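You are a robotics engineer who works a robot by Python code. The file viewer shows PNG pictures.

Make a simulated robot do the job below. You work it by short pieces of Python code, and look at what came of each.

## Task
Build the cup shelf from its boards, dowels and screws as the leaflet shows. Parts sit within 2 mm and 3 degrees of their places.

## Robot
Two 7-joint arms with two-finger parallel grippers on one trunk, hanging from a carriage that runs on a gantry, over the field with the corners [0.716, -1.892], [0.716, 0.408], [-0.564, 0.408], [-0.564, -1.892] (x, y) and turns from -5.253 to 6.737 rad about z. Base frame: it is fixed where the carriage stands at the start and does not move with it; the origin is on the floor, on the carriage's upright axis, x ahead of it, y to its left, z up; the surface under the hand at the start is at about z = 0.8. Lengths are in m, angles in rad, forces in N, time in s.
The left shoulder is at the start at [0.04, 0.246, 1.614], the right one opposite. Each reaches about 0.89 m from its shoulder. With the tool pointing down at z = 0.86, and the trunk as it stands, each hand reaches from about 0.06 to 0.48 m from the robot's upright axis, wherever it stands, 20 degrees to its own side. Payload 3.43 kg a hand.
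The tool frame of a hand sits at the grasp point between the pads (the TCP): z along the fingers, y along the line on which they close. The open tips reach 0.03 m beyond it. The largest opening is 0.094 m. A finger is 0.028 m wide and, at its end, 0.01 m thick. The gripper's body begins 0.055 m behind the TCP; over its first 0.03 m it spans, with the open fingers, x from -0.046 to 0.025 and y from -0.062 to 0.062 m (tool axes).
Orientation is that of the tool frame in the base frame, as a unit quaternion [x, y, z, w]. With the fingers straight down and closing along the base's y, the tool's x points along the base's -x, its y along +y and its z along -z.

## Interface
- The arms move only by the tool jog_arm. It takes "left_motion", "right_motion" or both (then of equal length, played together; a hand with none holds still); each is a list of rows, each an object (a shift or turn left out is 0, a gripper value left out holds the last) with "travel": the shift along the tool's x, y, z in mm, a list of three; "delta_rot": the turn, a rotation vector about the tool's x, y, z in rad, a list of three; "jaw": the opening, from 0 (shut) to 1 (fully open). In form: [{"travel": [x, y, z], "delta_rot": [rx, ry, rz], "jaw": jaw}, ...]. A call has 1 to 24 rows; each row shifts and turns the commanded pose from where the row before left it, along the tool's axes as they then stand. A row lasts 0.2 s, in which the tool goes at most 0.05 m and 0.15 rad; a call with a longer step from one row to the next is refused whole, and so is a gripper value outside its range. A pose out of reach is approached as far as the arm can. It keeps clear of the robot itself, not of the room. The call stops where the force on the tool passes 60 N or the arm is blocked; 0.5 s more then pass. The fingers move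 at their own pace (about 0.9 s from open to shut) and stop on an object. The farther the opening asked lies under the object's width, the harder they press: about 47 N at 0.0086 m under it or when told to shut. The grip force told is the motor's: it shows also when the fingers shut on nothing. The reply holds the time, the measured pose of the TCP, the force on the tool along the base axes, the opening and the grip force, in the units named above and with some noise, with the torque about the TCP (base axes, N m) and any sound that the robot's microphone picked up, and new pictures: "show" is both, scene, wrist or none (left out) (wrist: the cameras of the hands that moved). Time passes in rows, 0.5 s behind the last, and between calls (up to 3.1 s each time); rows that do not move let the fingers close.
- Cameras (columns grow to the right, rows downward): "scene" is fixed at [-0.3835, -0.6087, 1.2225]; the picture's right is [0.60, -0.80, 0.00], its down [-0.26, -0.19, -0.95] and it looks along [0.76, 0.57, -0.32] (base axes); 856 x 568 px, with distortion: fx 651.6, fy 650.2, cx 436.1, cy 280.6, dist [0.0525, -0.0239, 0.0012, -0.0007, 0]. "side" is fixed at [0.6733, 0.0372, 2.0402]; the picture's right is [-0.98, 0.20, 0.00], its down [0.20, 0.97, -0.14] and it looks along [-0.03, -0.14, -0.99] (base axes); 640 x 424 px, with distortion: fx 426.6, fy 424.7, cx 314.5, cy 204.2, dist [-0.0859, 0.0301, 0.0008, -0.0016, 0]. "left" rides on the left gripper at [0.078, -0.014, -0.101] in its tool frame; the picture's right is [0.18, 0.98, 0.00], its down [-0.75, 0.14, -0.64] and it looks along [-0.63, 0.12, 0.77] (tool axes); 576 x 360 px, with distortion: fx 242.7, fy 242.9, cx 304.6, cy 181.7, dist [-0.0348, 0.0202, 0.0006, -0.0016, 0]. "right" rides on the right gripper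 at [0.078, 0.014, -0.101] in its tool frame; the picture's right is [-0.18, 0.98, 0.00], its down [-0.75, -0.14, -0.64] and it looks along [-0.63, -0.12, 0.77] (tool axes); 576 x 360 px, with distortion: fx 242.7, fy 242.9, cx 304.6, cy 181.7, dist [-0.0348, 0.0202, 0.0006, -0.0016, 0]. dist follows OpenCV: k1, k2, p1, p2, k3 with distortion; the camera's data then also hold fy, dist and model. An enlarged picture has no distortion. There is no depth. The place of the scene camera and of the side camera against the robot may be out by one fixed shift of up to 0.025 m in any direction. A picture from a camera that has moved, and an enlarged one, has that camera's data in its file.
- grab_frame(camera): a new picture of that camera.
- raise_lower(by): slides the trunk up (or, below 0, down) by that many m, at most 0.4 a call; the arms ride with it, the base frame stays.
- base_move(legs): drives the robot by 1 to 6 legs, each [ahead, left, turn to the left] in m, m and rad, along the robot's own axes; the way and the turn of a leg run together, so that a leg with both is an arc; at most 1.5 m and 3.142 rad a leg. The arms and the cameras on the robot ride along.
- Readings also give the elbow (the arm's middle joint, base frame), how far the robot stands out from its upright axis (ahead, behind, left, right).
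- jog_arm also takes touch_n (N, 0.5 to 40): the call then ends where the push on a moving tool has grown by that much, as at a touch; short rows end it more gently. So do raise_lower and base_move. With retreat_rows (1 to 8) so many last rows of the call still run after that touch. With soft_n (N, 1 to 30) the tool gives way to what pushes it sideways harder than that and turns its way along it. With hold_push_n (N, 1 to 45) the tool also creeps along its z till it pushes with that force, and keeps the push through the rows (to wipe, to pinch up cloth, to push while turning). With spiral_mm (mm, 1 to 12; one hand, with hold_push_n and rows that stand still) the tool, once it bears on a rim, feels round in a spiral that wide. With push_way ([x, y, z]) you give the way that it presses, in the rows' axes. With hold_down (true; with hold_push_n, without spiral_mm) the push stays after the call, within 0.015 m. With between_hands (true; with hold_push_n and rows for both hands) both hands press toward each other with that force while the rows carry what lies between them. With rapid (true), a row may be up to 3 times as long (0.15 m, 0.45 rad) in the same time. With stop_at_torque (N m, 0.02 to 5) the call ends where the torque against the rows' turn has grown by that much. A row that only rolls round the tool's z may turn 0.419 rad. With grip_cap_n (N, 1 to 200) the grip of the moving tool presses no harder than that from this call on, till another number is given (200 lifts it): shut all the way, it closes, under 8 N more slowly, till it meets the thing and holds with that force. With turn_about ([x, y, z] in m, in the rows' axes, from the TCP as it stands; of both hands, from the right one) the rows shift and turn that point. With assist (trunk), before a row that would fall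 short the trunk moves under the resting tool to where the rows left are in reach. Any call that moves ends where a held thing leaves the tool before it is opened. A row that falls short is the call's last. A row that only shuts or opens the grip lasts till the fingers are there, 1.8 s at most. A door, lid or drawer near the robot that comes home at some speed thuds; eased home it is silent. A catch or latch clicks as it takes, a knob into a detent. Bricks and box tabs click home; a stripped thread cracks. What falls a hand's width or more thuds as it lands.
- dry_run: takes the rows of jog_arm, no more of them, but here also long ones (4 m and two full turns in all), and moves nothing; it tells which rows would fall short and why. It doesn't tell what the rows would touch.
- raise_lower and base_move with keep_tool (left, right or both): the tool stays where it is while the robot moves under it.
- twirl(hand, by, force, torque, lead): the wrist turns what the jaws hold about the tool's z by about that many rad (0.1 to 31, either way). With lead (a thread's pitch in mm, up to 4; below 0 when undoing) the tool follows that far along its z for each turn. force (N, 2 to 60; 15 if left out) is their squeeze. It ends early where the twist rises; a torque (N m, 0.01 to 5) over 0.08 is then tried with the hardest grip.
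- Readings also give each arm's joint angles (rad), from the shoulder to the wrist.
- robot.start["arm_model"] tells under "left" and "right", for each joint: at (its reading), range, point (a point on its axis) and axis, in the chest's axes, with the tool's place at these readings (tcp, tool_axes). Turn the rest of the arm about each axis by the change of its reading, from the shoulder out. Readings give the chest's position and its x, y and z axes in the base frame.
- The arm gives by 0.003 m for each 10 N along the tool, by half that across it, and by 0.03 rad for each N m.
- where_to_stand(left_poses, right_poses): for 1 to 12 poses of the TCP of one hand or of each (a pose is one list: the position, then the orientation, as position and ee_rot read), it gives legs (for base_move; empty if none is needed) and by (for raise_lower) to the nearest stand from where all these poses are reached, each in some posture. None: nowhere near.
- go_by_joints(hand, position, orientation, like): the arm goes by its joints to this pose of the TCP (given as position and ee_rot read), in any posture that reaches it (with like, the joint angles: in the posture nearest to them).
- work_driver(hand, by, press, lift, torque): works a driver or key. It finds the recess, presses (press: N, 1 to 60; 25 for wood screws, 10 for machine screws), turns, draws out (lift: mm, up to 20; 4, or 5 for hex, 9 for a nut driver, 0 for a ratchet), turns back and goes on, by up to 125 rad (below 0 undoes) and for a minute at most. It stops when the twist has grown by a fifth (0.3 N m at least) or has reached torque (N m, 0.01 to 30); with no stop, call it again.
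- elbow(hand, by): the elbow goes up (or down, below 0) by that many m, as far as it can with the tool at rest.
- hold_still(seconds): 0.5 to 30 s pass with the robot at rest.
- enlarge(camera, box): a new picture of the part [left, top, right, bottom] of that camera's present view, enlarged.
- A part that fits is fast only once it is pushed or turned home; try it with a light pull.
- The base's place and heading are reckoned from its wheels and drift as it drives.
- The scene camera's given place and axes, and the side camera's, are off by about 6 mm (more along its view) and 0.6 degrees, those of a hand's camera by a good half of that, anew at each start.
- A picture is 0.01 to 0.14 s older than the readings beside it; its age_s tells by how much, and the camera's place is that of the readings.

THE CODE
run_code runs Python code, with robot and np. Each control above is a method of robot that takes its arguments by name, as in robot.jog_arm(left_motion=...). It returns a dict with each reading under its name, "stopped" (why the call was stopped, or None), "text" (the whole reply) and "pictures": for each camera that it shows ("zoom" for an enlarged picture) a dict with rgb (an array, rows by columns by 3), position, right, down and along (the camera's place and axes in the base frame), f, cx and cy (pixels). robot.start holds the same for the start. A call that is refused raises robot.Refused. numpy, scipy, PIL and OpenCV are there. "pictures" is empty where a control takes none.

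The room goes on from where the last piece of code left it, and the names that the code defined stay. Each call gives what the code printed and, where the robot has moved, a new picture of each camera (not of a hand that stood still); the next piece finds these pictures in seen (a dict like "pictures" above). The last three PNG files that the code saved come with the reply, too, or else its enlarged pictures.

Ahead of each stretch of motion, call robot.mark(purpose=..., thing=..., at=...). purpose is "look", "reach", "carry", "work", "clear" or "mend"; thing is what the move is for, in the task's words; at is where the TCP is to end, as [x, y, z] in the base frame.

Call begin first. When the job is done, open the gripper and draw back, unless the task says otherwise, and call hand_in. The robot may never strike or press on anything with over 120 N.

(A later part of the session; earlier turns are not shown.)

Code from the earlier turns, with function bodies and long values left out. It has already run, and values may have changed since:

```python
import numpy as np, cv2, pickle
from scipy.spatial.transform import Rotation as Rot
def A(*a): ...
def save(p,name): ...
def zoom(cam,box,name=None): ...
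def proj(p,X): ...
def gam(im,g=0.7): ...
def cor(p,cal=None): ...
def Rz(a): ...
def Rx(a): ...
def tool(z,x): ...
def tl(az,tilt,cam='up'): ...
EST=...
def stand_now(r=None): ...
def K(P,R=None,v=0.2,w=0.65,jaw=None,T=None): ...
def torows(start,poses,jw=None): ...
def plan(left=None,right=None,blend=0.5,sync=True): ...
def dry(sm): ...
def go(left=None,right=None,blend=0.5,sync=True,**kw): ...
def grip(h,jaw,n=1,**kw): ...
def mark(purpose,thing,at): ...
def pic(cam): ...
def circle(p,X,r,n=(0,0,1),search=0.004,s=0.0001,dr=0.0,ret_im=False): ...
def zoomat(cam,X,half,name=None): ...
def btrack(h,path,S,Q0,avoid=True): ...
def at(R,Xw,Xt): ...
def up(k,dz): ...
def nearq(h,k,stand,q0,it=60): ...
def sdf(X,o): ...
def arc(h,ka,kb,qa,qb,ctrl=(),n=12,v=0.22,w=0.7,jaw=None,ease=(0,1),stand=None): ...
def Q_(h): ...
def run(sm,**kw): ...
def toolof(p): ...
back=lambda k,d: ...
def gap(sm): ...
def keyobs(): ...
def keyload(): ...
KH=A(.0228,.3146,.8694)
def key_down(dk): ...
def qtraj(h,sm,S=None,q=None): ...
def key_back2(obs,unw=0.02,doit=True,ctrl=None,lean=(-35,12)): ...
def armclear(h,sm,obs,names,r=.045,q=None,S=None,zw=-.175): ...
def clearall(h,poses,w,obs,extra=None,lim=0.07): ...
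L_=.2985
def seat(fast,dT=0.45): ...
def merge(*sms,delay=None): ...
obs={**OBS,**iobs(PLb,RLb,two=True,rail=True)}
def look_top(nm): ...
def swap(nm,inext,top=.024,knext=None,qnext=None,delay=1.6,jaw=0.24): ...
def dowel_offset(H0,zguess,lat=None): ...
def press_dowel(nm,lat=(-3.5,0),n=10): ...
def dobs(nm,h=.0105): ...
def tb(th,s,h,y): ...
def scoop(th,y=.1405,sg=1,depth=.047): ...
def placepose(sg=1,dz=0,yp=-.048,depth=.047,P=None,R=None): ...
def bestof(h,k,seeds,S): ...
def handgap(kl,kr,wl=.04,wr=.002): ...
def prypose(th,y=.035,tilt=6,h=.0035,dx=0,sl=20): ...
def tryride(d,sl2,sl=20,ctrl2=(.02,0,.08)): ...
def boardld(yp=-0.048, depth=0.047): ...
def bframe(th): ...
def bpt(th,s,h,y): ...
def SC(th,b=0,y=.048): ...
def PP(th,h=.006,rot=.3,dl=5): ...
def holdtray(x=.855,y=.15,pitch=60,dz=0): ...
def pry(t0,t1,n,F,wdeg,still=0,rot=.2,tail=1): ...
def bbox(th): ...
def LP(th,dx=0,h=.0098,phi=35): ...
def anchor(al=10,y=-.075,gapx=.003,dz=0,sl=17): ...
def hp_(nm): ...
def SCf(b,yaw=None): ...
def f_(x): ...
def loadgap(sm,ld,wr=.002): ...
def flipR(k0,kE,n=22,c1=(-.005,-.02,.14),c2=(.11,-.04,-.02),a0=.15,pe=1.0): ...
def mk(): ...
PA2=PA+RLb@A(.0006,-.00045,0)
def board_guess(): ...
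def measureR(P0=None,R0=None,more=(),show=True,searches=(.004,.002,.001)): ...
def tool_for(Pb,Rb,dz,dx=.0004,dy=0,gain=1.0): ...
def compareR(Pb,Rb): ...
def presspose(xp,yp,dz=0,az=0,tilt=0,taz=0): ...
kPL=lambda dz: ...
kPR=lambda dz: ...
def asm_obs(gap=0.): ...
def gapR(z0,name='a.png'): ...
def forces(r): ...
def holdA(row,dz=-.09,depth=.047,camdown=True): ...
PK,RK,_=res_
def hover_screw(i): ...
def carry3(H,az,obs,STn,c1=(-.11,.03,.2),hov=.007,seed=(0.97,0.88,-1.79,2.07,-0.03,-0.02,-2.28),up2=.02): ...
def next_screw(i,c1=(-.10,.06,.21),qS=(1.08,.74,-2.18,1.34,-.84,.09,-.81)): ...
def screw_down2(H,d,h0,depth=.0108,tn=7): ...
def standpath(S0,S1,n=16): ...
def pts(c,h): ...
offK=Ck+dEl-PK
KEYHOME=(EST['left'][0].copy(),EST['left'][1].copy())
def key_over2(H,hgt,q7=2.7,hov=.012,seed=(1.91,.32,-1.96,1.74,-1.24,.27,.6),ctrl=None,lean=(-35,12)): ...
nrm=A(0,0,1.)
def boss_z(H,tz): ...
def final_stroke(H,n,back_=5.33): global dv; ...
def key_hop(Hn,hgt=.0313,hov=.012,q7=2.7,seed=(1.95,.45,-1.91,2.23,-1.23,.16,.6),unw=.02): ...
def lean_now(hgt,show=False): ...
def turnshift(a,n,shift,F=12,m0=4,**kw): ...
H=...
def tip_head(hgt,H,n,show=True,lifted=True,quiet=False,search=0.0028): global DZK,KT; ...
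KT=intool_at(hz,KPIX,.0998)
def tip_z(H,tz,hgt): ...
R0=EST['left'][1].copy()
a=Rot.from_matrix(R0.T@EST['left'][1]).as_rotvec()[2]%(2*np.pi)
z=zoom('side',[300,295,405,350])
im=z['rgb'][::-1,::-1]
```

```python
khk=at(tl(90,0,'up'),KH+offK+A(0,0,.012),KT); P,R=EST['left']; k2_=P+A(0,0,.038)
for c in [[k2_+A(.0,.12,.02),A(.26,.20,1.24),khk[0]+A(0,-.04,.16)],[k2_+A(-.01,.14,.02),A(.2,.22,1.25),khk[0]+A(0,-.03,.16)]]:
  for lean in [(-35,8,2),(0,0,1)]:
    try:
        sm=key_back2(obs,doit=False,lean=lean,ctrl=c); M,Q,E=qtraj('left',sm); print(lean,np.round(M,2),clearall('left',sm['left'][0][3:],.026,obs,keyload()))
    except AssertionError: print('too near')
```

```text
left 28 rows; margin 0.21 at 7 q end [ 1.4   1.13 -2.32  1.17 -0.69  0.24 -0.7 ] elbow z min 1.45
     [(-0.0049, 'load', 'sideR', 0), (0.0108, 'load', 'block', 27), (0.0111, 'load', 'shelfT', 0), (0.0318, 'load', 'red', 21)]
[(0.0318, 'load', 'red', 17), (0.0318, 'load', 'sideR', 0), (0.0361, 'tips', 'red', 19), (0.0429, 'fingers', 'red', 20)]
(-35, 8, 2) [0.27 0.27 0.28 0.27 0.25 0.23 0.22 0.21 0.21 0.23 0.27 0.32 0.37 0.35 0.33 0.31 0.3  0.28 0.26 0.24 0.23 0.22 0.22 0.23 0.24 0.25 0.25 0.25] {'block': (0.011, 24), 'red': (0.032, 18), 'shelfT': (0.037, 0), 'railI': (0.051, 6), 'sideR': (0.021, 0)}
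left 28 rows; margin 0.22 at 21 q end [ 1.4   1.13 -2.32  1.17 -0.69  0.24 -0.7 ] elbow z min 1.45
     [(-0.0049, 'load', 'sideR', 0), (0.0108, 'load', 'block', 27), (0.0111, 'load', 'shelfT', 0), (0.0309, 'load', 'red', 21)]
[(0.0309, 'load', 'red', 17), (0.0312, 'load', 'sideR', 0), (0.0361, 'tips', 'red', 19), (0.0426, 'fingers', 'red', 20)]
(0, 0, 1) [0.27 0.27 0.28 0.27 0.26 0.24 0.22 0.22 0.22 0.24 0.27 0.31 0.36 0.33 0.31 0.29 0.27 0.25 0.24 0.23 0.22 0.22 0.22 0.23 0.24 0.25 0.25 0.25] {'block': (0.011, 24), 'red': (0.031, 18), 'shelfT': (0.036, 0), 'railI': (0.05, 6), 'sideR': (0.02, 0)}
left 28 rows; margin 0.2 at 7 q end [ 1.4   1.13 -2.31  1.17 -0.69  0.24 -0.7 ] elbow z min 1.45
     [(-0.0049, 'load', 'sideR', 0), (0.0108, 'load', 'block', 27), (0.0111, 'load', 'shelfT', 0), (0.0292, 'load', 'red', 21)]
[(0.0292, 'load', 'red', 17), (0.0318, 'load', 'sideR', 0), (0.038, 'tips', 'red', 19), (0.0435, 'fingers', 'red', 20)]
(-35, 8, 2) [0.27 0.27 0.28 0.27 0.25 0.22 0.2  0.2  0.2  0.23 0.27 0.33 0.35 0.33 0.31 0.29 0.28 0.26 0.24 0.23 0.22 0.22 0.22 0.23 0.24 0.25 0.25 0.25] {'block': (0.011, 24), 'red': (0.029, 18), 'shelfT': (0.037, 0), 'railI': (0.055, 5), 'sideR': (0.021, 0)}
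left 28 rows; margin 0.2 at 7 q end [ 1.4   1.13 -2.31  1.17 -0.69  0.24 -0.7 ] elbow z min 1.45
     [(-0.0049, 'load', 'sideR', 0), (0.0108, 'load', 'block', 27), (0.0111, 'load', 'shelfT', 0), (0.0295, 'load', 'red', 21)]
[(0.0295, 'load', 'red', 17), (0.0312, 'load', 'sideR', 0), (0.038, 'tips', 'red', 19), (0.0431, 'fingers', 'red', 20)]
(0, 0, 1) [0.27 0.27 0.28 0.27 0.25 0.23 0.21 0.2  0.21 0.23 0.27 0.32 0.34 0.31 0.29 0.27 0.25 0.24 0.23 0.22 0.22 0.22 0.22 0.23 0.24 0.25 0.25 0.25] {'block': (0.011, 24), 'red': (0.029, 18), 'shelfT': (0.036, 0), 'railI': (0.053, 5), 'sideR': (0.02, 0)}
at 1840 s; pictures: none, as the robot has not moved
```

```python
c=[k2_+A(.0,.12,.02),A(.26,.20,1.24),khk[0]+A(0,-.04,.16)]
dk=key_back2(obs,doit=True,lean=(-35,8,2),ctrl=c)
```

```text
left 28 rows; margin 0.21 at 7 q end [ 1.4   1.13 -2.32  1.17 -0.69  0.24 -0.7 ] elbow z min 1.45
     [(-0.0049, 'load', 'sideR', 0), (0.0108, 'load', 'block', 27), (0.0111, 'load', 'shelfT', 0), (0.0318, 'load', 'red', 21)]
[(0.0318, 'load', 'red', 17), (0.0318, 'load', 'sideR', 0), (0.0361, 'tips', 'red', 19), (0.0429, 'fingers', 'red', 20)]
L [0.0221 0.3084 0.9845] F [-0.1, 0.8, -1.5] T [0.0, 0.02, 0.0] w 0.0257 47.2 q [ 1.34  1.19 -2.14  1.19 -0.8   0.18 -0.77]  off [-2.  -3.1  3.2] mm [0. 0. 8.] mrad
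R [ 0.4497 -0.1765  1.0236] F [0.3, -3.0, 7.1] T [-0.48, -0.98, -0.54] w 0.0202 46.9 q [ 0.48  0.68 -1.37  1.45 -0.52  0.91  0.23]  off [ 1.   0.2 -0.1] mm [4. 6. 1.] mrad
t 1846.6 stand [ 0.243 -0.383  0.88   1.491] stopped: None ["left joints allow a turn about the tool's z of: [2.269, -4.014]", 'stops so far: 2']
hole - tip [  1.8     4.1   -13.931] 0.0051
at 1848 s; pictures: scene, left, side, a.png
```

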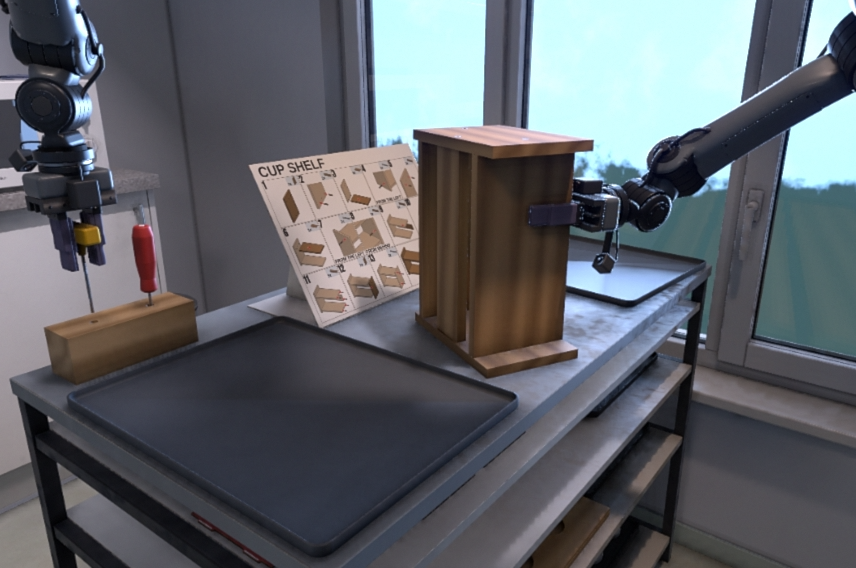

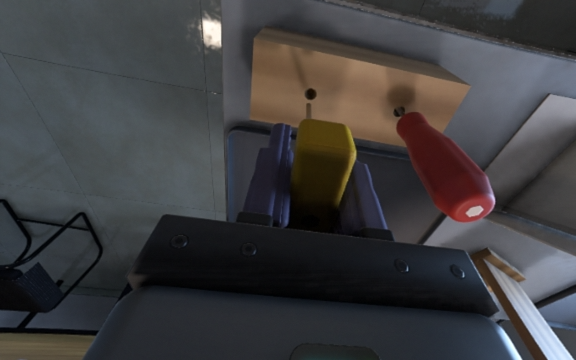

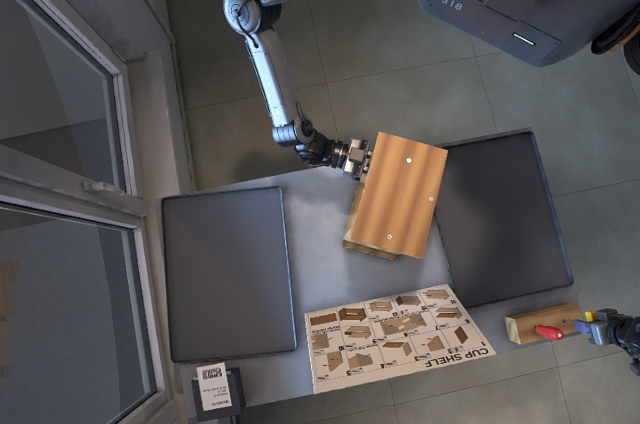

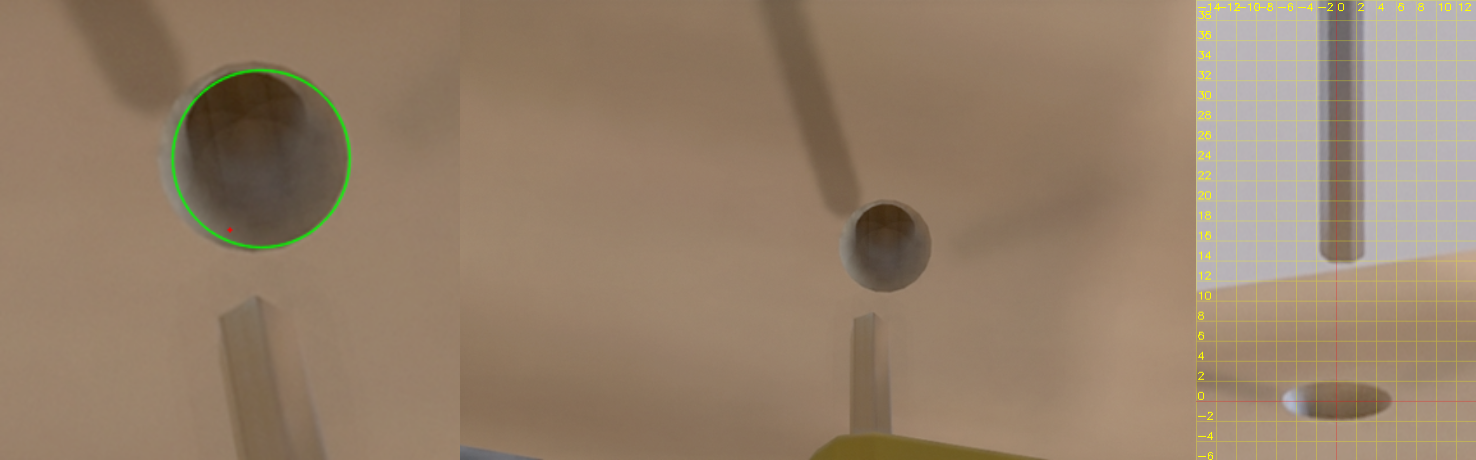

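```python
key_down(A(.0014,.0041,0)/.7); print(EST['left'][0],KEYHOME[0])
hs=zoomat('scene',KH+A(0,0,.03),0.07); save(hs['rgb'],'a.png')
```

```text
L [0.0231 0.313  0.9062] F [0.9, -0.2, -0.3] T [0.0, -0.01, 0.0] w 0.0257 47.2 q [ 1.09  0.99 -2.12  0.9  -0.62  0.3  -0.74]  off [-0.8  0.9 -1.3] mm [-1. -1. -4.] mrad
R [ 0.4498 -0.1769  1.0236] F [2.4, 0.4, 0.8] T [0.53, 0.79, 0.14] w 0.0202 47.0 q [ 0.48  0.68 -1.37  1.45 -0.52  0.91  0.23]  off [ 0.1 -0.4 -0. ] mm [ 4.  8. -1.] mrad
t 1854.1 stand [ 0.243 -0.383  0.88   1.491] stopped: None ["left joints allow a turn about the tool's z of: [2.443, -6.283]", 'stops so far: 2']
[0.0231 0.313  0.9062] [0.0221 0.312  0.9059]
at 1854 s; pictures: scene, left, side, a.png
```

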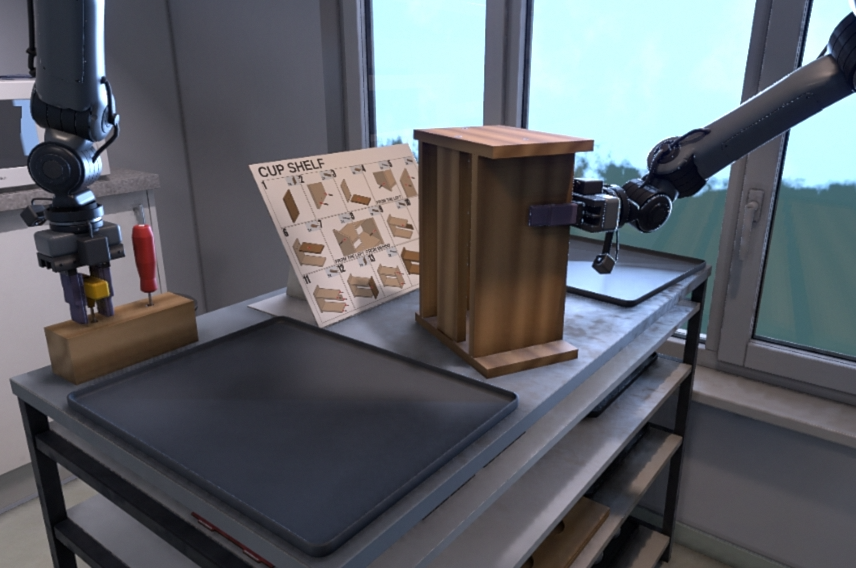

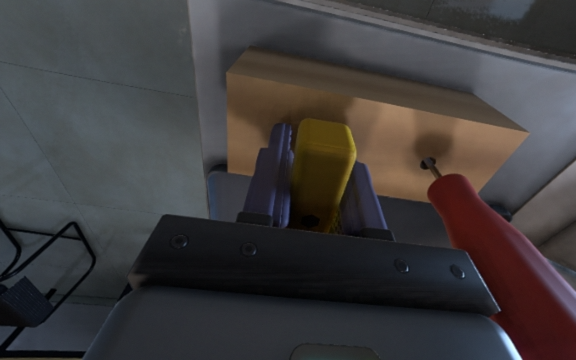

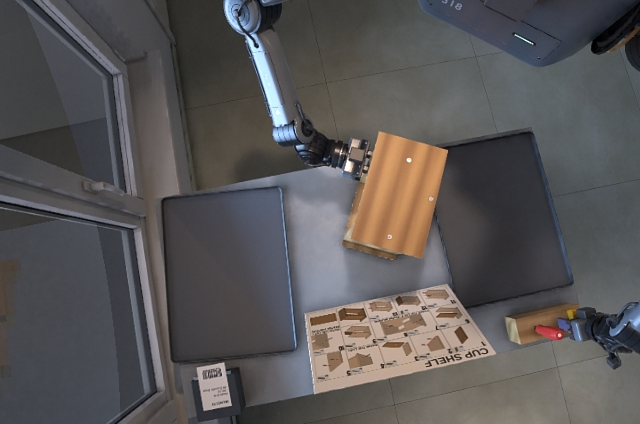

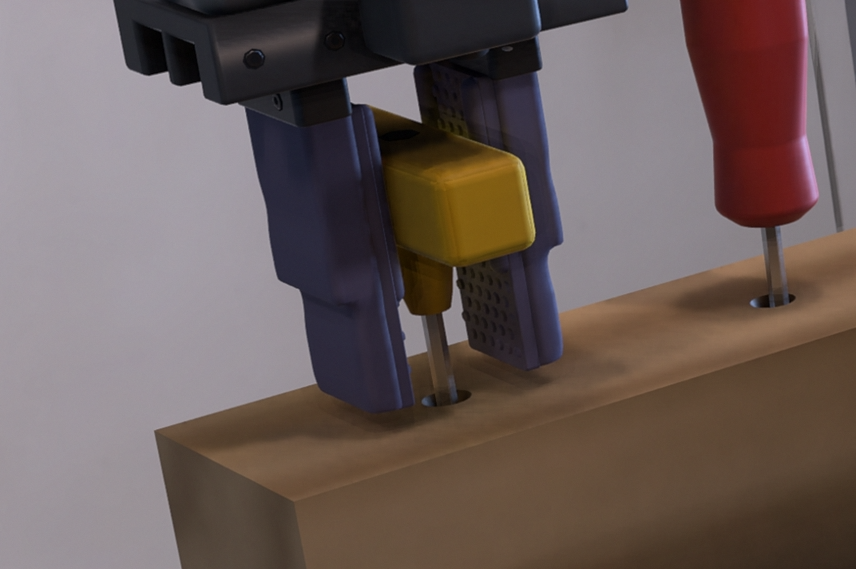

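```python
pts={}; ims=[]
z0=zoomat('side',A(.45,-.09,1.1295),.2); q0=cor(z0)
guess={'tm':A(.4205,-.1637,1.1295),'rs':A(.394,-.068,1.1295),'bm':A(.503,-.004,1.1295)}
for nm,g in guess.items():
    z=zoomat('side',g,.035); C_,rr,im=circle(z,g,.0053,search=.007,dr=.0002,ret_im=True); pts[nm]=C_; ims.append(cv2.resize(im,(330,330)))
save(np.hstack(ims),'a.png')
Mm=np.array([[0,.0995],[0,-.0785],[-.068,-.007]]); Ww=np.array([pts[k][:2] for k in ('bm','tm','rs')])
mc,wc=Mm.mean(0),Ww.mean(0); Hh=(Mm-mc).T@(Ww-wc); yaw=np.arctan2(Hh[0,1]-Hh[1,0],Hh[0,0]+Hh[1,1]); RA=Rz(yaw); c=wc-RA[:2,:2]@mc
print(np.degrees(yaw),c,((Mm@RA[:2,:2].T+c)-Ww)*1e3); PA2=A(c[0],c[1],PA2[2]); asm_obs(0); print(L_,PA2[2]-L_-.016)
print('right hand in assembly axes',RA.T@(EST['right'][0]-PA2),np.round(RA.T@EST['right'][1],3))
z=zoom('scene',[390,105,620,255]); save(gam(z['rgb']),'b.png'); z=zoom('scene',[390,250,620,400]); save(gam(z['rgb']),'c.png')
print({k:(np.round(v[0],3),np.round(v[2],3)) for k,v in obs.items()})
```

```text
-26.968641571379017 [ 0.4565 -0.094 ] [[ 0.0756  0.2079]
 [-0.1479 -0.1354]
 [ 0.0722 -0.0725]]
0.2985 0.7989999999999999
right hand in assembly axes [ 0.0317 -0.0769 -0.0899] [[-0.042 -0.002 -0.999]
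 [ 0.    -1.     0.002]
 [-0.999 -0.     0.042]]
{'table': (array([0.518, 0.05 , 0.788]), array([0.589, 0.313, 0.012])), 'tray1': (array([ 0.113, -0.009,  0.807]), array([0.183, 0.241, 0.012])), 'rimS': (array([ 0.905, -0.255,  0.807]), array([0.182, 0.003, 0.008])), 'rimW': (array([ 0.751, -0.   ,  0.807]), array([0.003, 0.243, 0.008])), 'leaflet': (array([0.518, 0.229, 0.933]), array([0.211, 0.003, 0.152])), 'block': (array([0.066, 0.315, 0.834]), array([0.095, 0.036, 0.036])), 'parcel': (array([1.   , 0.319, 0.839]), array([0.06 , 0.057, 0.04 ])), 'window': (array([1.3, 0. , 1.3]), array([0.12, 2.  , 1.3 ])), 'red': (array([0.111, 0.314, 0.93 ]), array([0.018, 0.017, 0.067])), 'sideL': (array([ 0.456, -0.094,  0.807]), array([0.08 , 0.125, 0.008])), 'shelfB': (array([ 0.502, -0.005,  0.964]), array([0.08 , 0.008, 0.149])), 'shelfT': (array([ 0.421, -0.164,  0.964]), array([0.08 , 0.008, 0.149])), 'railI': (array([ 0.4  , -0.054,  0.964]), array([0.008, 0.035, 0.149])), 'label': (array([1.   , 0.29 , 0.877]), array([0.04 , 0.059, 0.006])), 'sideR': (array([ 0.456, -0.094,  1.122]), array([0.08 , 0.125, 0.008])), 'rimE': (array([ 1.105, -0.035,  0.807]), array([0.003, 0.243, 0.008]))}
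at 1855 s; pictures: a.png, b.png, c.png
```

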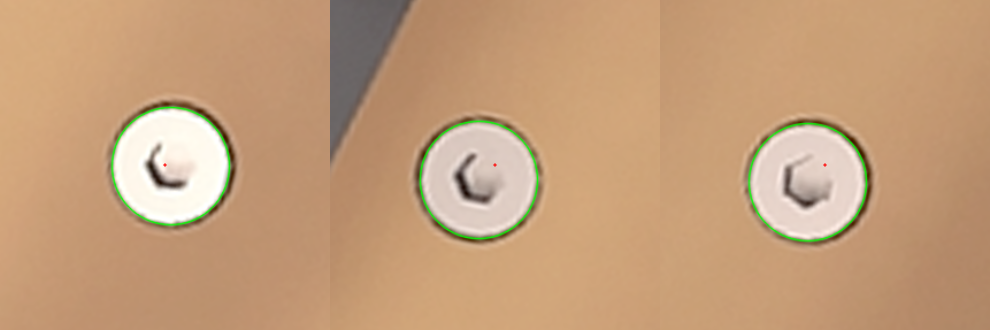

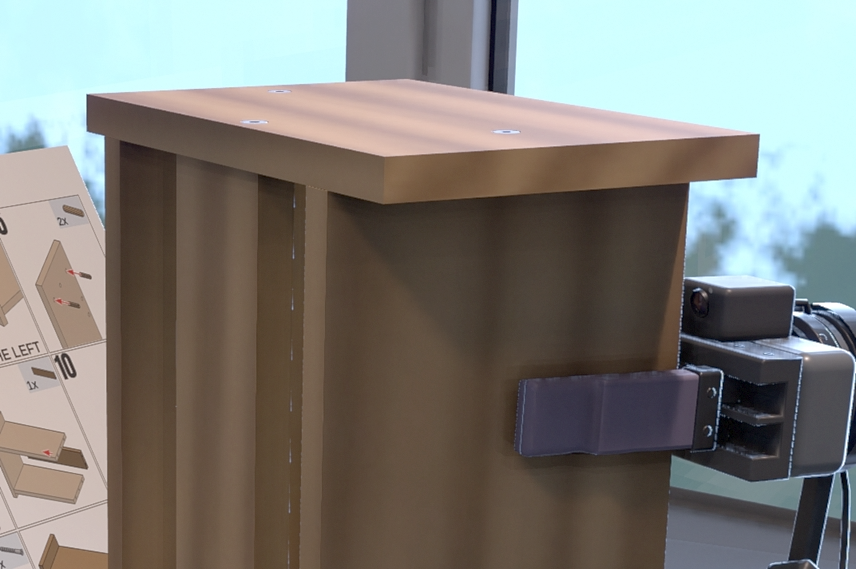

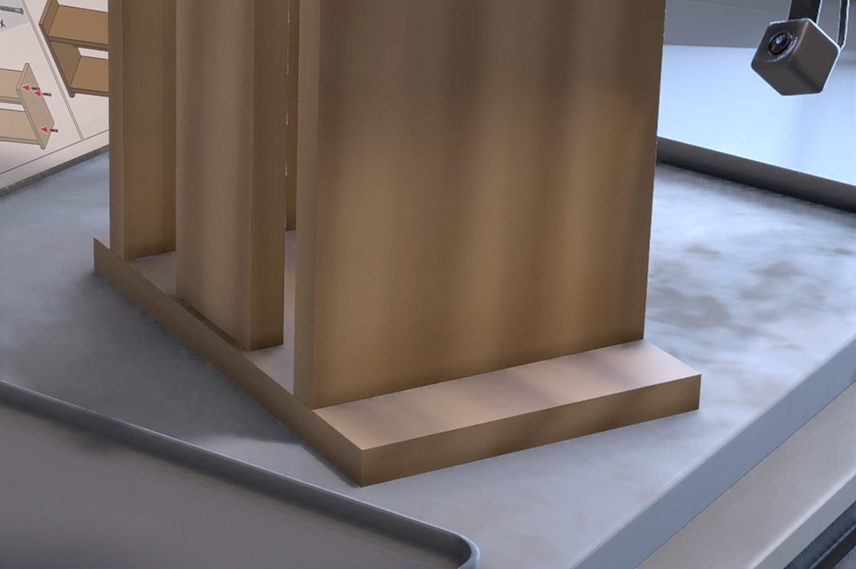

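```python
X=PA2+RA@A(-.076,-.005,-L_); z=zoomat('scene',X,.035); save(gam(z['rgb']),'a.png')
X=PA2+RA@A(-.076,-.005,0); z=zoomat('scene',X,.035); save(gam(z['rgb']),'b.png')
z=zoomat('right',PA2+RA@A(-.06,.0,0),.06); save(cv2.resize(gam(z['rgb']),None,fx=1.6,fy=1.6),'c.png')
```

```text
at 1855 s; pictures: a.png, b.png, c.png
```

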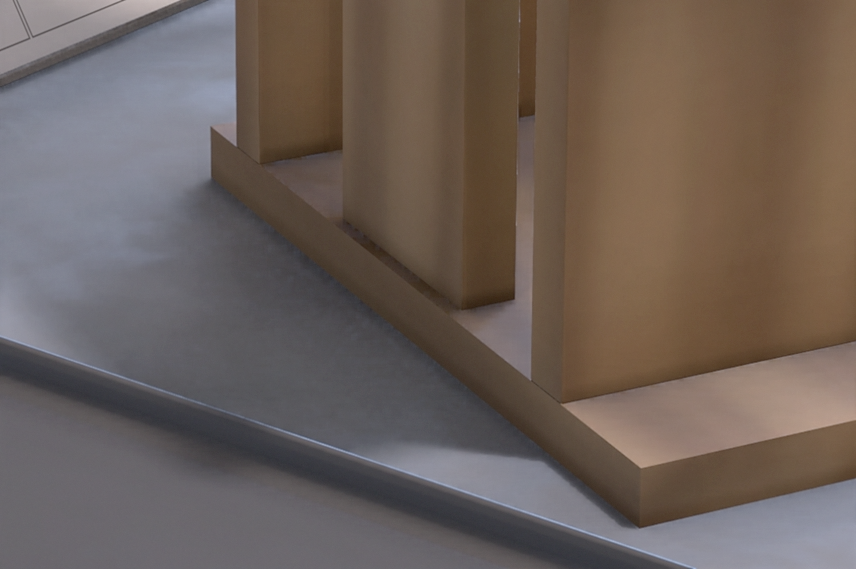

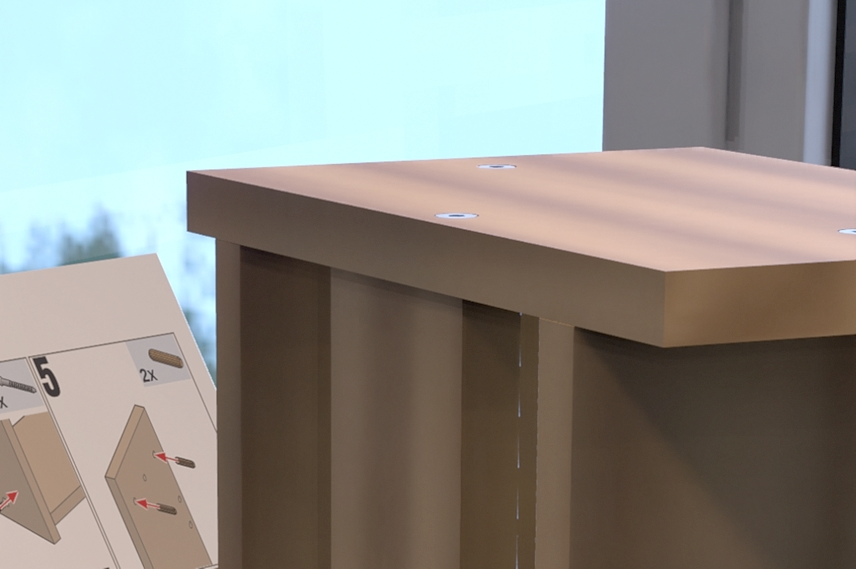

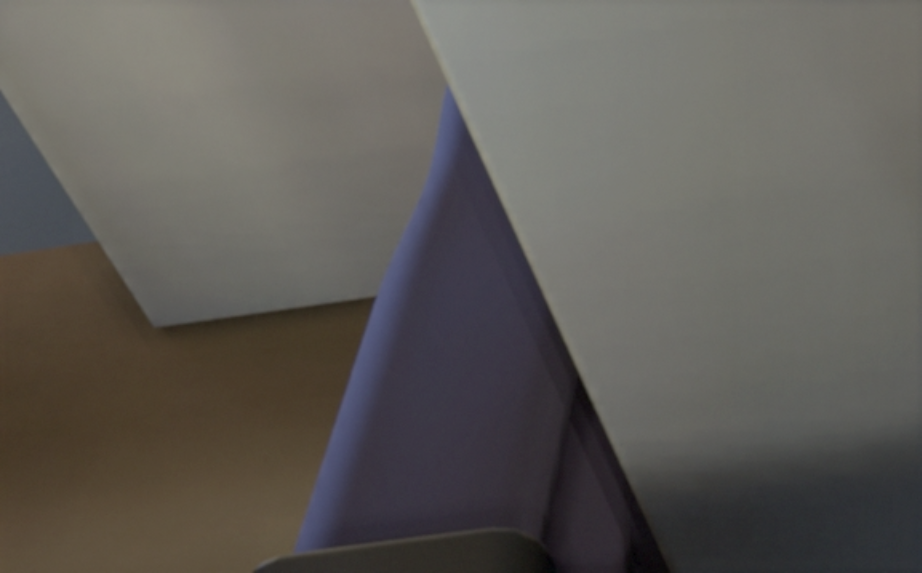

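```python
Cc=PA2-A(0,0,L_/2); HZ_=L_/2+.016; TZ=PA2[2]-L_-.016
def holdB(zL=-.06,depth=.047): return (Cc+RA@A(-.08+depth,-.0785,zL),tool(RA[:,0],A(0,0,1.)))
def flip_frames(Cf,dyaw=0.,N=20,clr=.015):
    F=[(Cc+A(0,0,clr*u),RA) for u in (.15,.45,.8)]
    for u in np.arange(1,N+1)/N:
        s=.5*u+.5*u*u*(3-2*u); th=s*np.pi/2; hgt=np.sqrt((HZ_*np.cos(th)+.125*np.sin(th))**2)
        c=Cc+(A(Cf[0],Cf[1],0)-Cc*A(1,1,0))*s; c[2]=TZ+clr+hgt; F.append((c,Rz(dyaw*s)@RA@Rx(-th)))
    return F
def attach(k,F,F0=None):
    F0=(Cc,RA) if F0 is None else F0
    p=F0[1].T@(k[0]-F0[0]); r_=F0[1].T@k[1]; return [(c+R@p,R@r_) for c,R in F]
S_=stand_now()
seedsL=[(1.2,.5,-1.9,1.2,-.7,-1.0,-.5),(.6,.6,-1.4,1.4,-.5,-1.0,0),(.3,.5,-1.0,1.2,0,-1.2,1.),(.5,.5,-1.4,1.3,-.6,.9,.2),(.5,.5,-1.4,1.3,-.6,.9,-2.9),(.2,.7,-1.4,1.,-.6,.9,2.5),(.0,.4,-.6,1.2,-.9,-.5,1.5),(.0,.4,-.6,1.2,-.9,-.5,-1.5)]
for zL in (-.06,-.03):
    kL=holdB(zL); print('zL',zL,np.round(kL[0],3))
    for sd in seedsL:
        q,e,m=nearq('left',kL,S_,sd)
        if e<1e-4: print('   ',np.round(q,2),round(m,2))
F=flip_frames((.47,-.055)); pr=attach(EST['right'],F); M,Q,E=btrack('right',pr,[S_],Q_('right')); print(np.round(M[:,0],2),np.round(Q[-1,0],2))
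```

```text
zL -0.06 [ 0.391 -0.149  0.904]
    [ 0.33  0.53 -1.72  1.12  0.53  0.85 -2.45] 0.55
    [ 0.34  0.53 -1.72  1.12  0.54  0.85 -2.45] 0.55
    [-0.01  0.32 -0.58  0.97 -1.03  0.7   2.67] 0.33
    [ 0.31  0.54 -1.67  1.13  0.46  0.86 -2.5 ] 0.5
    [-0.01  0.32 -0.58  0.97 -1.03  0.7   2.67] 0.33
    [-0.01  0.32 -0.58  0.97 -1.03  0.7   2.67] 0.33
    [ 0.31  0.54 -1.66  1.13  0.46  0.87 -2.51] 0.5
zL -0.03 [ 0.391 -0.149  0.934]
    [ 0.37  0.62 -1.73  1.29  0.49  0.77 -2.49] 0.51
    [ 0.37  0.62 -1.74  1.29  0.49  0.77 -2.49] 0.51
    [-0.11  0.33 -0.45  1.16 -1.06  0.58  2.73] 0.27
    [ 0.34  0.63 -1.67  1.3   0.42  0.79 -2.54] 0.46
    [-0.11  0.33 -0.45  1.16 -1.06  0.58  2.73] 0.27
    [-0.11  0.33 -0.45  1.16 -1.06  0.58  2.73] 0.27
    [ 0.34  0.63 -1.66  1.3   0.41  0.79 -2.55] 0.46
[0.89 0.89 0.9  0.92 0.92 0.9  0.88 0.86 0.84 0.82 0.79 0.76 0.73 0.7  0.67 0.64 0.61 0.58 0.56 0.54 0.43 0.31 0.19] [ 0.8   0.19 -1.37  0.59 -0.9   1.17  1.58]
at 1855 s; pictures: none, as the robot has not moved
```

```python
corners=np.array([[x,y,z] for x in (-.08,0,.08) for y in (-.125,.125) for z in (-HZ_,-HZ_+.016,HZ_-.016,HZ_)])
env={k:v for k,v in obs.items() if k not in ('sideL','sideR','shelfB','shelfT','railI')}
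def evalflip(Cf,dyaw,zL=-.06):
    F=flip_frames(Cf,np.radians(dyaw)); Fe=(F[-1][0]-A(0,0,.015),F[-1][1]); kL=holdB(zL); qL,e,m=nearq('left',kL,S_,(.33,.53,-1.72,1.12,.53,.85,-2.45))
    for h,k,q in (('right',EST['right'],Q_('right')),('left',kL,qL)):
        ps=attach(k,F+[Fe]); ps+=[back(ps[-1],d) for d in (.03,.06,.09,.11)]
        M,Q,E=btrack(h,ps,[S_],q); print('  ',h,'margin',M.min().round(2),int(M.argmin()),np.round(Q[-5,0],2),np.round(Q[-1,0],2),clearall(h,ps,.02,env))
    X=np.array([corners@R.T+c for c,R in F]); print('   shelf',{nm:round(float(sdf(X[3:].reshape(-1,3),o).min()),3) for nm,o in env.items() if nm in('table','tray1','leaflet','rimW','rimS')},'footprint',np.round(X[-1][:,:2].min(0),3),np.round(X[-1][:,:2].max(0),3))
    return F
for Cf,dy in [((.48,-.06),-12),((.485,-.065),-18),((.49,-.075),-25)]:
    print(Cf,dy); F=evalflip(Cf,dy)
```

```text
(0.48, -0.06) -12
   right margin 0.45 27 [ 0.57  0.35 -1.07  0.87 -0.79  0.91  1.65] [ 0.61  0.52 -1.15  0.85 -0.86  1.11  1.59] {}
   left margin 0.51 2 [ 0.5   0.73 -1.47  1.42 -0.1   0.88 -1.09] [ 0.5   0.9  -1.48  1.37 -0.11  1.09 -1.1 ] {'table': (0.045, 0), 'tray1': (0.025, 0)}
   shelf {'table': 0.014, 'tray1': 0.018, 'rimS': 0.221, 'rimW': 0.102, 'leaflet': 0.034} footprint [ 0.314 -0.239] [0.646 0.119]
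(0.485, -0.065) -18
   right margin 0.61 23 [ 0.45  0.41 -0.95  1.02 -0.7   0.81  1.7 ] [ 0.43  0.61 -0.95  1.05 -0.77  0.98  1.66] {}
   left margin 0.51 2 [ 0.58  0.7  -1.53  1.35 -0.19  0.96 -1.12] [ 0.62  0.83 -1.56  1.27 -0.22  1.18 -1.15] {'table': (0.045, 0), 'tray1': (0.025, 0)}
   shelf {'table': 0.014, 'tray1': 0.016, 'rimS': 0.218, 'rimW': 0.088, 'leaflet': 0.044} footprint [ 0.312 -0.238] [0.658 0.108]
(0.49, -0.075) -25
   right margin 0.67 23 [ 0.3   0.47 -0.84  1.18 -0.58  0.72  1.76] [ 0.23  0.68 -0.8   1.24 -0.63  0.88  1.75] {}
   left margin 0.51 2 [ 0.67  0.64 -1.6   1.28 -0.3   1.05 -1.17] [ 0.75  0.74 -1.68  1.15 -0.33  1.29 -1.21] {'table': (0.045, 0), 'tray1': (0.025, 0), 'leaflet': (0.059, 27)}
   shelf {'table': 0.014, 'tray1': 0.015, 'rimS': 0.201, 'rimW': 0.074, 'leaflet': 0.062} footprint [ 0.311 -0.24 ] [0.669 0.09 ]
at 1855 s; pictures: none, as the robot has not moved
```

```python
kL=holdB(-.05); kb=back(kL,.10); qb,e,m=nearq('left',kb,S_,(.33,.53,-1.72,1.12,.53,.85,-2.45)); print(np.round(qb,2),m)
k0=EST['left']; k1=up(k0,.085); q1,e,m=nearq('left',k1,S_,Q_('left'))
PK=A(k0[0][0],k0[0][1],PK[2]); RK=np.eye(3)
for c in ([k1[0]+A(0,-.08,.07),kb[0]+A(-.14,.07,.02)],[k1[0]+A(0.0,-.10,.05),kb[0]+A(-.10,.08,.03)]):
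    ks=[K(None,None,T=0.5,jaw=0.42),K(k1,v=0.14)]+arc('left',k1,kb,q1,qb,ctrl=c,w=0.72)
    sm=plan(left=ks); M,Q,E=qtraj('left',sm)
    print(len(M),'margin',M.min().round(2),np.round(Q[-1],2),clearall('left',sm['left'][0][6:],.04,{**obs,**keyobs()}),armclear('left',sm,obs,['sideR','shelfB','shelfT','leaflet','tray1','red']),gap(sm))
print(dry(sm))
```

```text
[ 0.27  0.73 -1.65  1.2   0.52  0.99 -2.47] 0.532530876238011
26 margin 0.24 [ 0.41  0.64 -2.02  1.07  1.02  0.88 -2.1 ] {'table': (0.053, 19), 'tray1': (0.033, 19), 'red': (0.03, 2), 'shelfT': (0.026, 19), 'railI': (0.036, 19), 'key': (0.022, 0)} (0.05, 'tray1', 25) (0.133, 25)
26 margin 0.26 [ 0.41  0.64 -2.02  1.07  1.02  0.88 -2.11] {'table': (0.053, 19), 'tray1': (0.033, 19), 'red': (0.03, 1), 'shelfT': (0.026, 19), 'railI': (0.036, 19), 'key': (0.021, 0)} (0.05, 'tray1', 25) (0.133, 25)
every row is in reach
at 1855 s; pictures: scene, side
```

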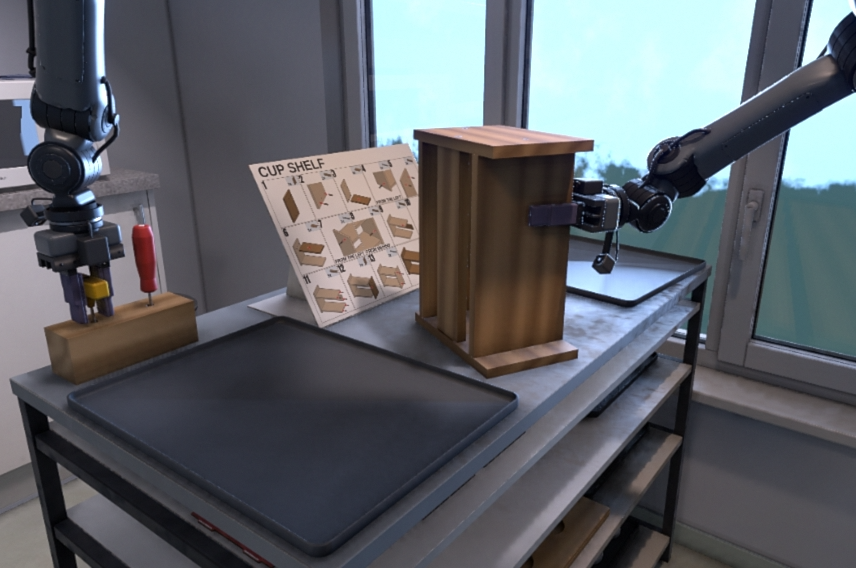

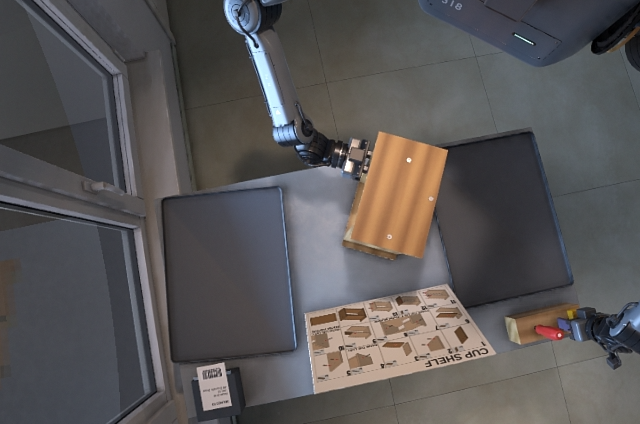

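```python
mark('reach','cup shelf',kL[0]); r=run(sm)
hl=pic('left'); q=cor(hl); im=cv2.resize(gam(hl['rgb']),None,fx=2,fy=2,interpolation=cv2.INTER_CUBIC)
for s in (-1,1):
    uv=np.array([proj(q,PA2+RA@A(-.08,-.0785+s*.008,z)) for z in np.linspace(-.13,-L_,9)]).reshape(-1,2)
    for u_ in uv: cv2.circle(im,(int(u_[0]*2+.5),int(u_[1]*2+.5)),2,(255,0,0),-1)
save(im,'b.png'); Pl,Rl=toolof(hl); print((EST['left'][0]-Pl)*1e3)
hs=zoomat('scene',KH+A(.03,0,.04),0.1); save(hs['rgb'],'a.png')
```

```text
L [ 0.3013 -0.1039  0.9112] F [-0.4, -0.6, -0.1] T [0.03, 0.03, -0.02] w 0.0395 0.1 q [ 0.36  0.67 -1.9   1.11  0.87  0.92 -2.22]  off [-1.  -0.3 -3. ] mm [2. 7. 9.] mrad
R [ 0.4496 -0.1774  1.0231] F [1.5, -1.4, -0.2] T [0.09, 0.16, -0.5] w 0.0202 46.9 q [ 0.48  0.68 -1.37  1.45 -0.52  0.92  0.22]  off [-0.  -1.1 -1.1] mm [-1.  2.  3.] mrad
t 1862.0 stand [ 0.243 -0.384  0.88   1.493] stopped: None ["left joints allow a turn about the tool's z of: [1.222, -6.283]", 'stops so far: 2']
[-1.366  -0.7264 -0.3158]
at 1862 s; pictures: scene, left, side, b.png, a.png
```

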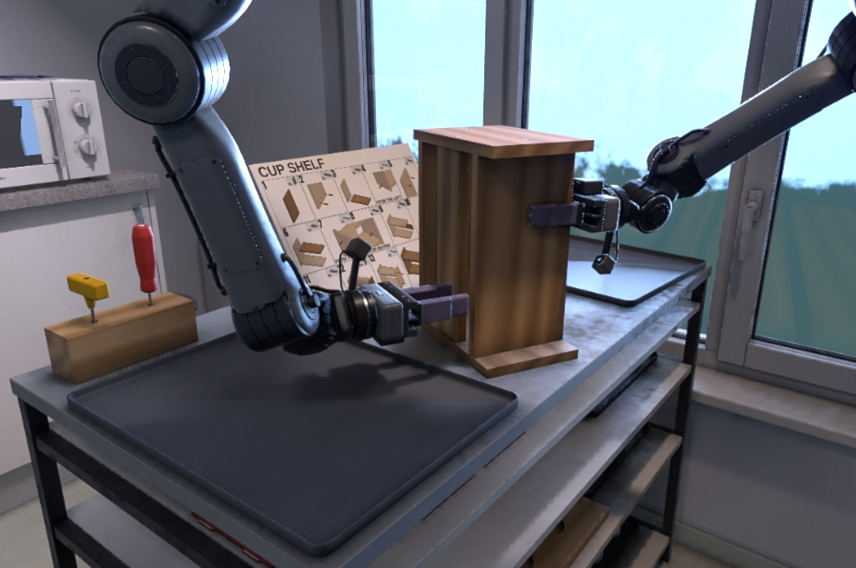

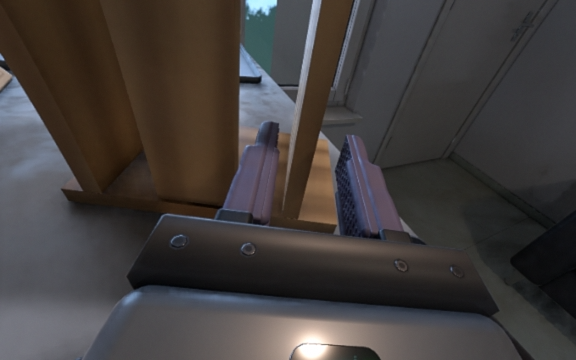

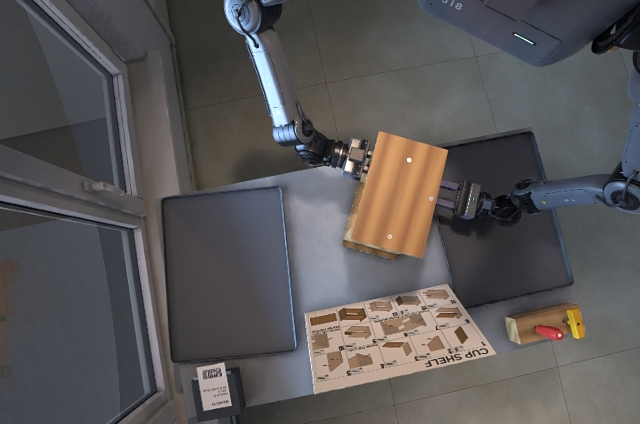

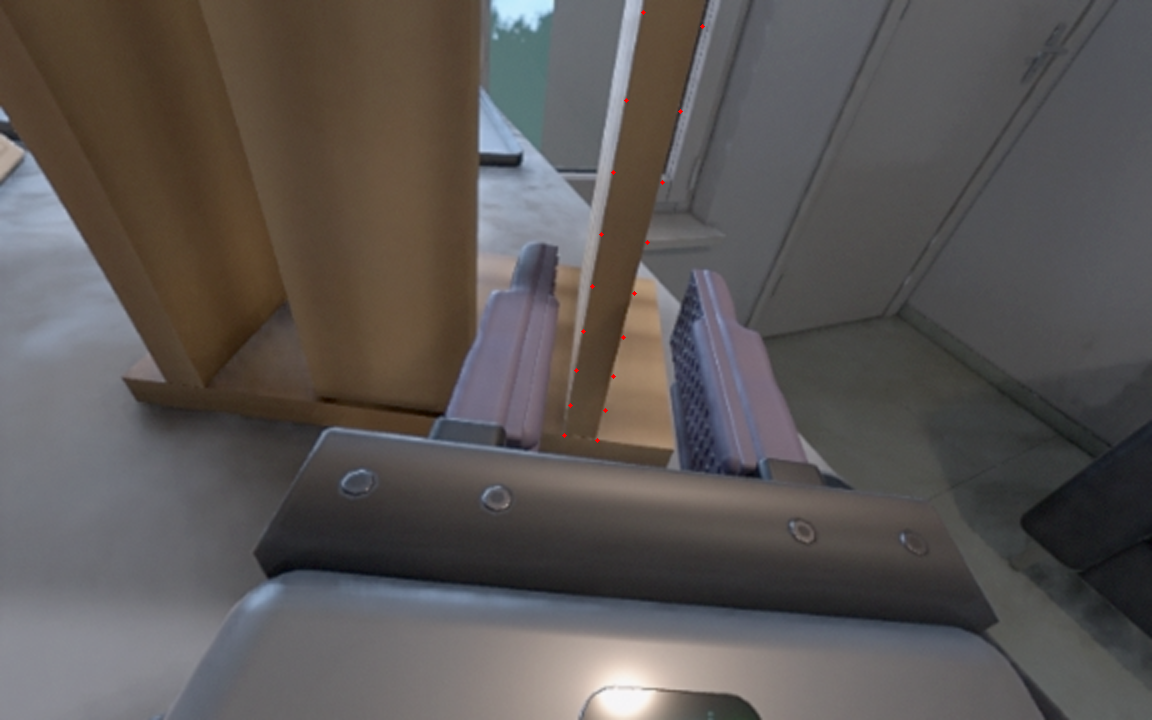

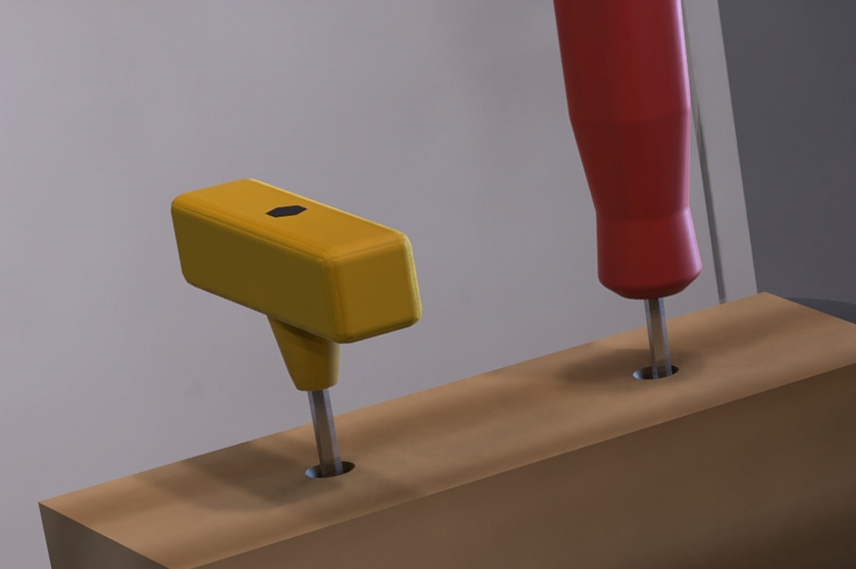

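```python
dEl=EST['left'][0]-Pl; kL2=(kL[0]+dEl+RA[:,1]*.0003,kL[1])
r=go(left=[K(back(kL2,.075),v=0.08),K(kL2,v=0.07)],touch_n=8); assert not r['stopped']
r=grip('left',0)
print(RA.T@(EST['left'][0]-Cc),RA.T@(EST['right'][0]-Cc))
```

```text
L [ 0.3908 -0.1493  0.9136] F [-0.8, 0.2, 0.1] T [-0.03, -0.02, 0.03] w 0.0395 0.0 q [ 0.44  0.52 -1.94  1.12  0.78  0.78 -2.28]  off [ 0.6  0.1 -0.3] mm [  2.  -5. -12.] mrad
R [ 0.4496 -0.1777  1.0228] F [1.8, -0.3, 0.5] T [0.33, 0.57, 0.07] w 0.0202 46.8 q [ 0.48  0.68 -1.37  1.45 -0.52  0.92  0.22]  off [-0.1 -0.5 -0.6] mm [1. 1. 3.] mrad
t 1866.8 stand [ 0.243 -0.384  0.88   1.493] stopped: None ["left joints allow a turn about the tool's z of: [1.047, -6.283]", 'stops so far: 2']
L [ 0.3915 -0.1484  0.9158] F [-0.6, 2.3, 0.4] T [-0.08, 0.08, -0.02] w 0.0206 46.5 q [ 0.43  0.52 -1.94  1.12  0.78  0.77 -2.28]  off [0.7 0.9 2.2] mm [-2.  3.  9.] mrad
R [ 0.4494 -0.1779  1.0226] F [0.1, 0.2, 0.6] T [0.37, 0.7, -0.12] w 0.0202 47.6 q [ 0.48  0.68 -1.37  1.45 -0.52  0.91  0.22]  off [-0.4 -0.3 -0.3] mm [-0. -2. -1.] mrad
t 1867.6 stand [ 0.243 -0.384  0.88   1.493] stopped: None ["left joints allow a turn about the tool's z of: [1.047, -6.283]", 'stops so far: 2']
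[-0.0332 -0.078  -0.0484] [ 0.0317 -0.078   0.0584]
at 1868 s; pictures: scene, left, side
```

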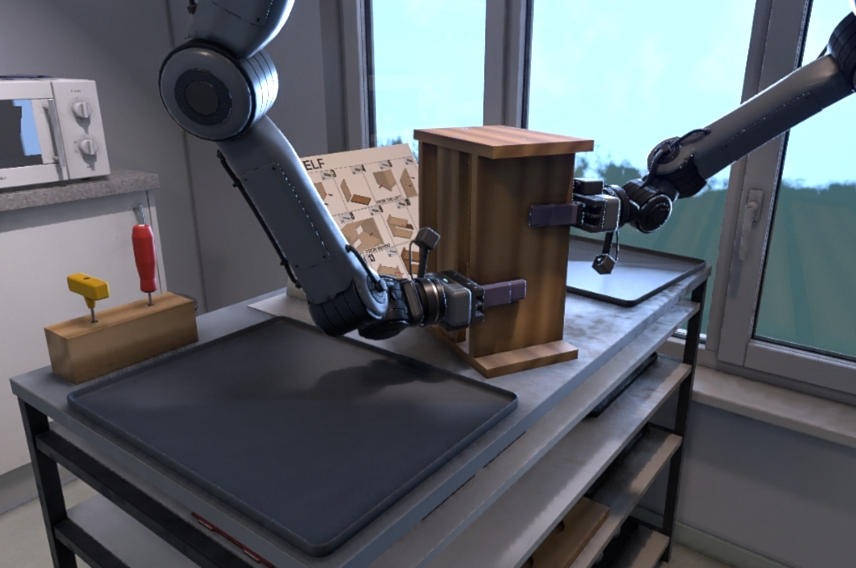

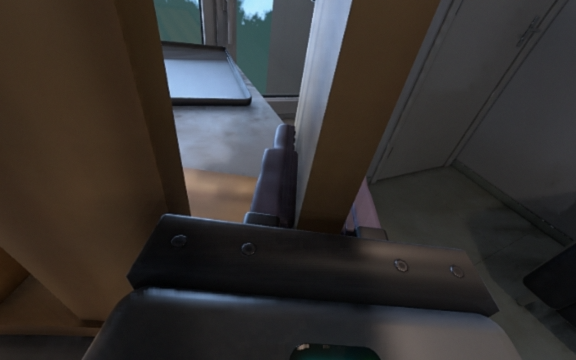

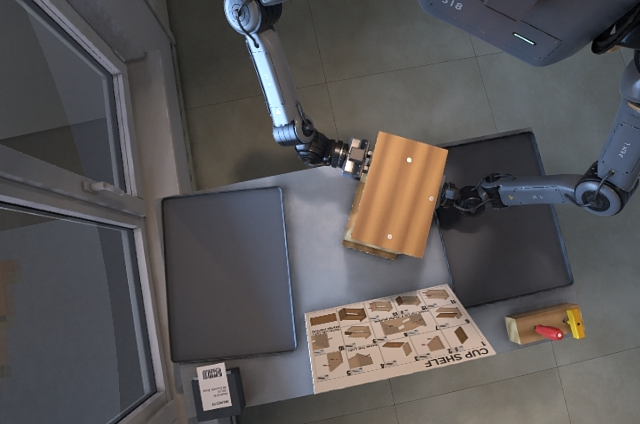

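```python
kL0=EST['left']; kR0=EST['right']; Cf=(.49,-.062)
F=flip_frames(Cf,np.radians(-18),N=22,clr=.018); F[2]=(Cc+A(0,0,.018),RA); F[0]=(Cc+A(0,0,.004),RA); F[1]=(Cc+A(0,0,.011),RA)
pl=attach(kL0,F); pr=attach(kR0,F)
smF={'left':(pl[3:],[None]*22),'right':(pr[3:],[None]*22)}
t=robot.dry_run(left_motion=torows(kL0,pl[1:]),right_motion=torows(kR0,pr[1:]))['text']; print(t[:300]); assert 'every row' in t
Fe=(F[-1][0]-A(0,0,.018),F[-1][1]); mark('carry','cup shelf',attach(kR0,[Fe])[0][0])
r=run({'left':(pl[:3],[None]*3),'right':(pr[:3],[None]*3)},check=False)
z=zoom('scene',[390,250,620,400]); save(gam(z['rgb']),'c.png')
```

```text
every row is in reach
L [ 0.3892 -0.1521  0.9298] F [1.1, -3.8, -7.7] T [-0.86, 0.11, 0.16] w 0.0205 47.5 q [ 0.46  0.56 -1.96  1.22  0.77  0.74 -2.27]  off [-2.3 -3.7 -4. ] mm [-34.   4.  -0.] mrad
R [ 0.4489 -0.1789  1.038 ] F [-1.9, 2.7, -14.5] T [-0.55, 0.55, -0.37] w 0.0202 47.0 q [ 0.47  0.71 -1.33  1.53 -0.53  0.86  0.28]  off [-0.5 -1.  -2.6] mm [-32.   5.  -7.] mrad
t 1868.7 stand [ 0.242 -0.383  0.88   1.491] stopped: None ["left joints allow a turn about the tool's z of: [1.047, -6.283]", "right joints allow a turn about the tool's z of: [3.142, -4.014]", 'stops so far: 2']
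at 1869 s; pictures: scene, right, left, side, c.png
```

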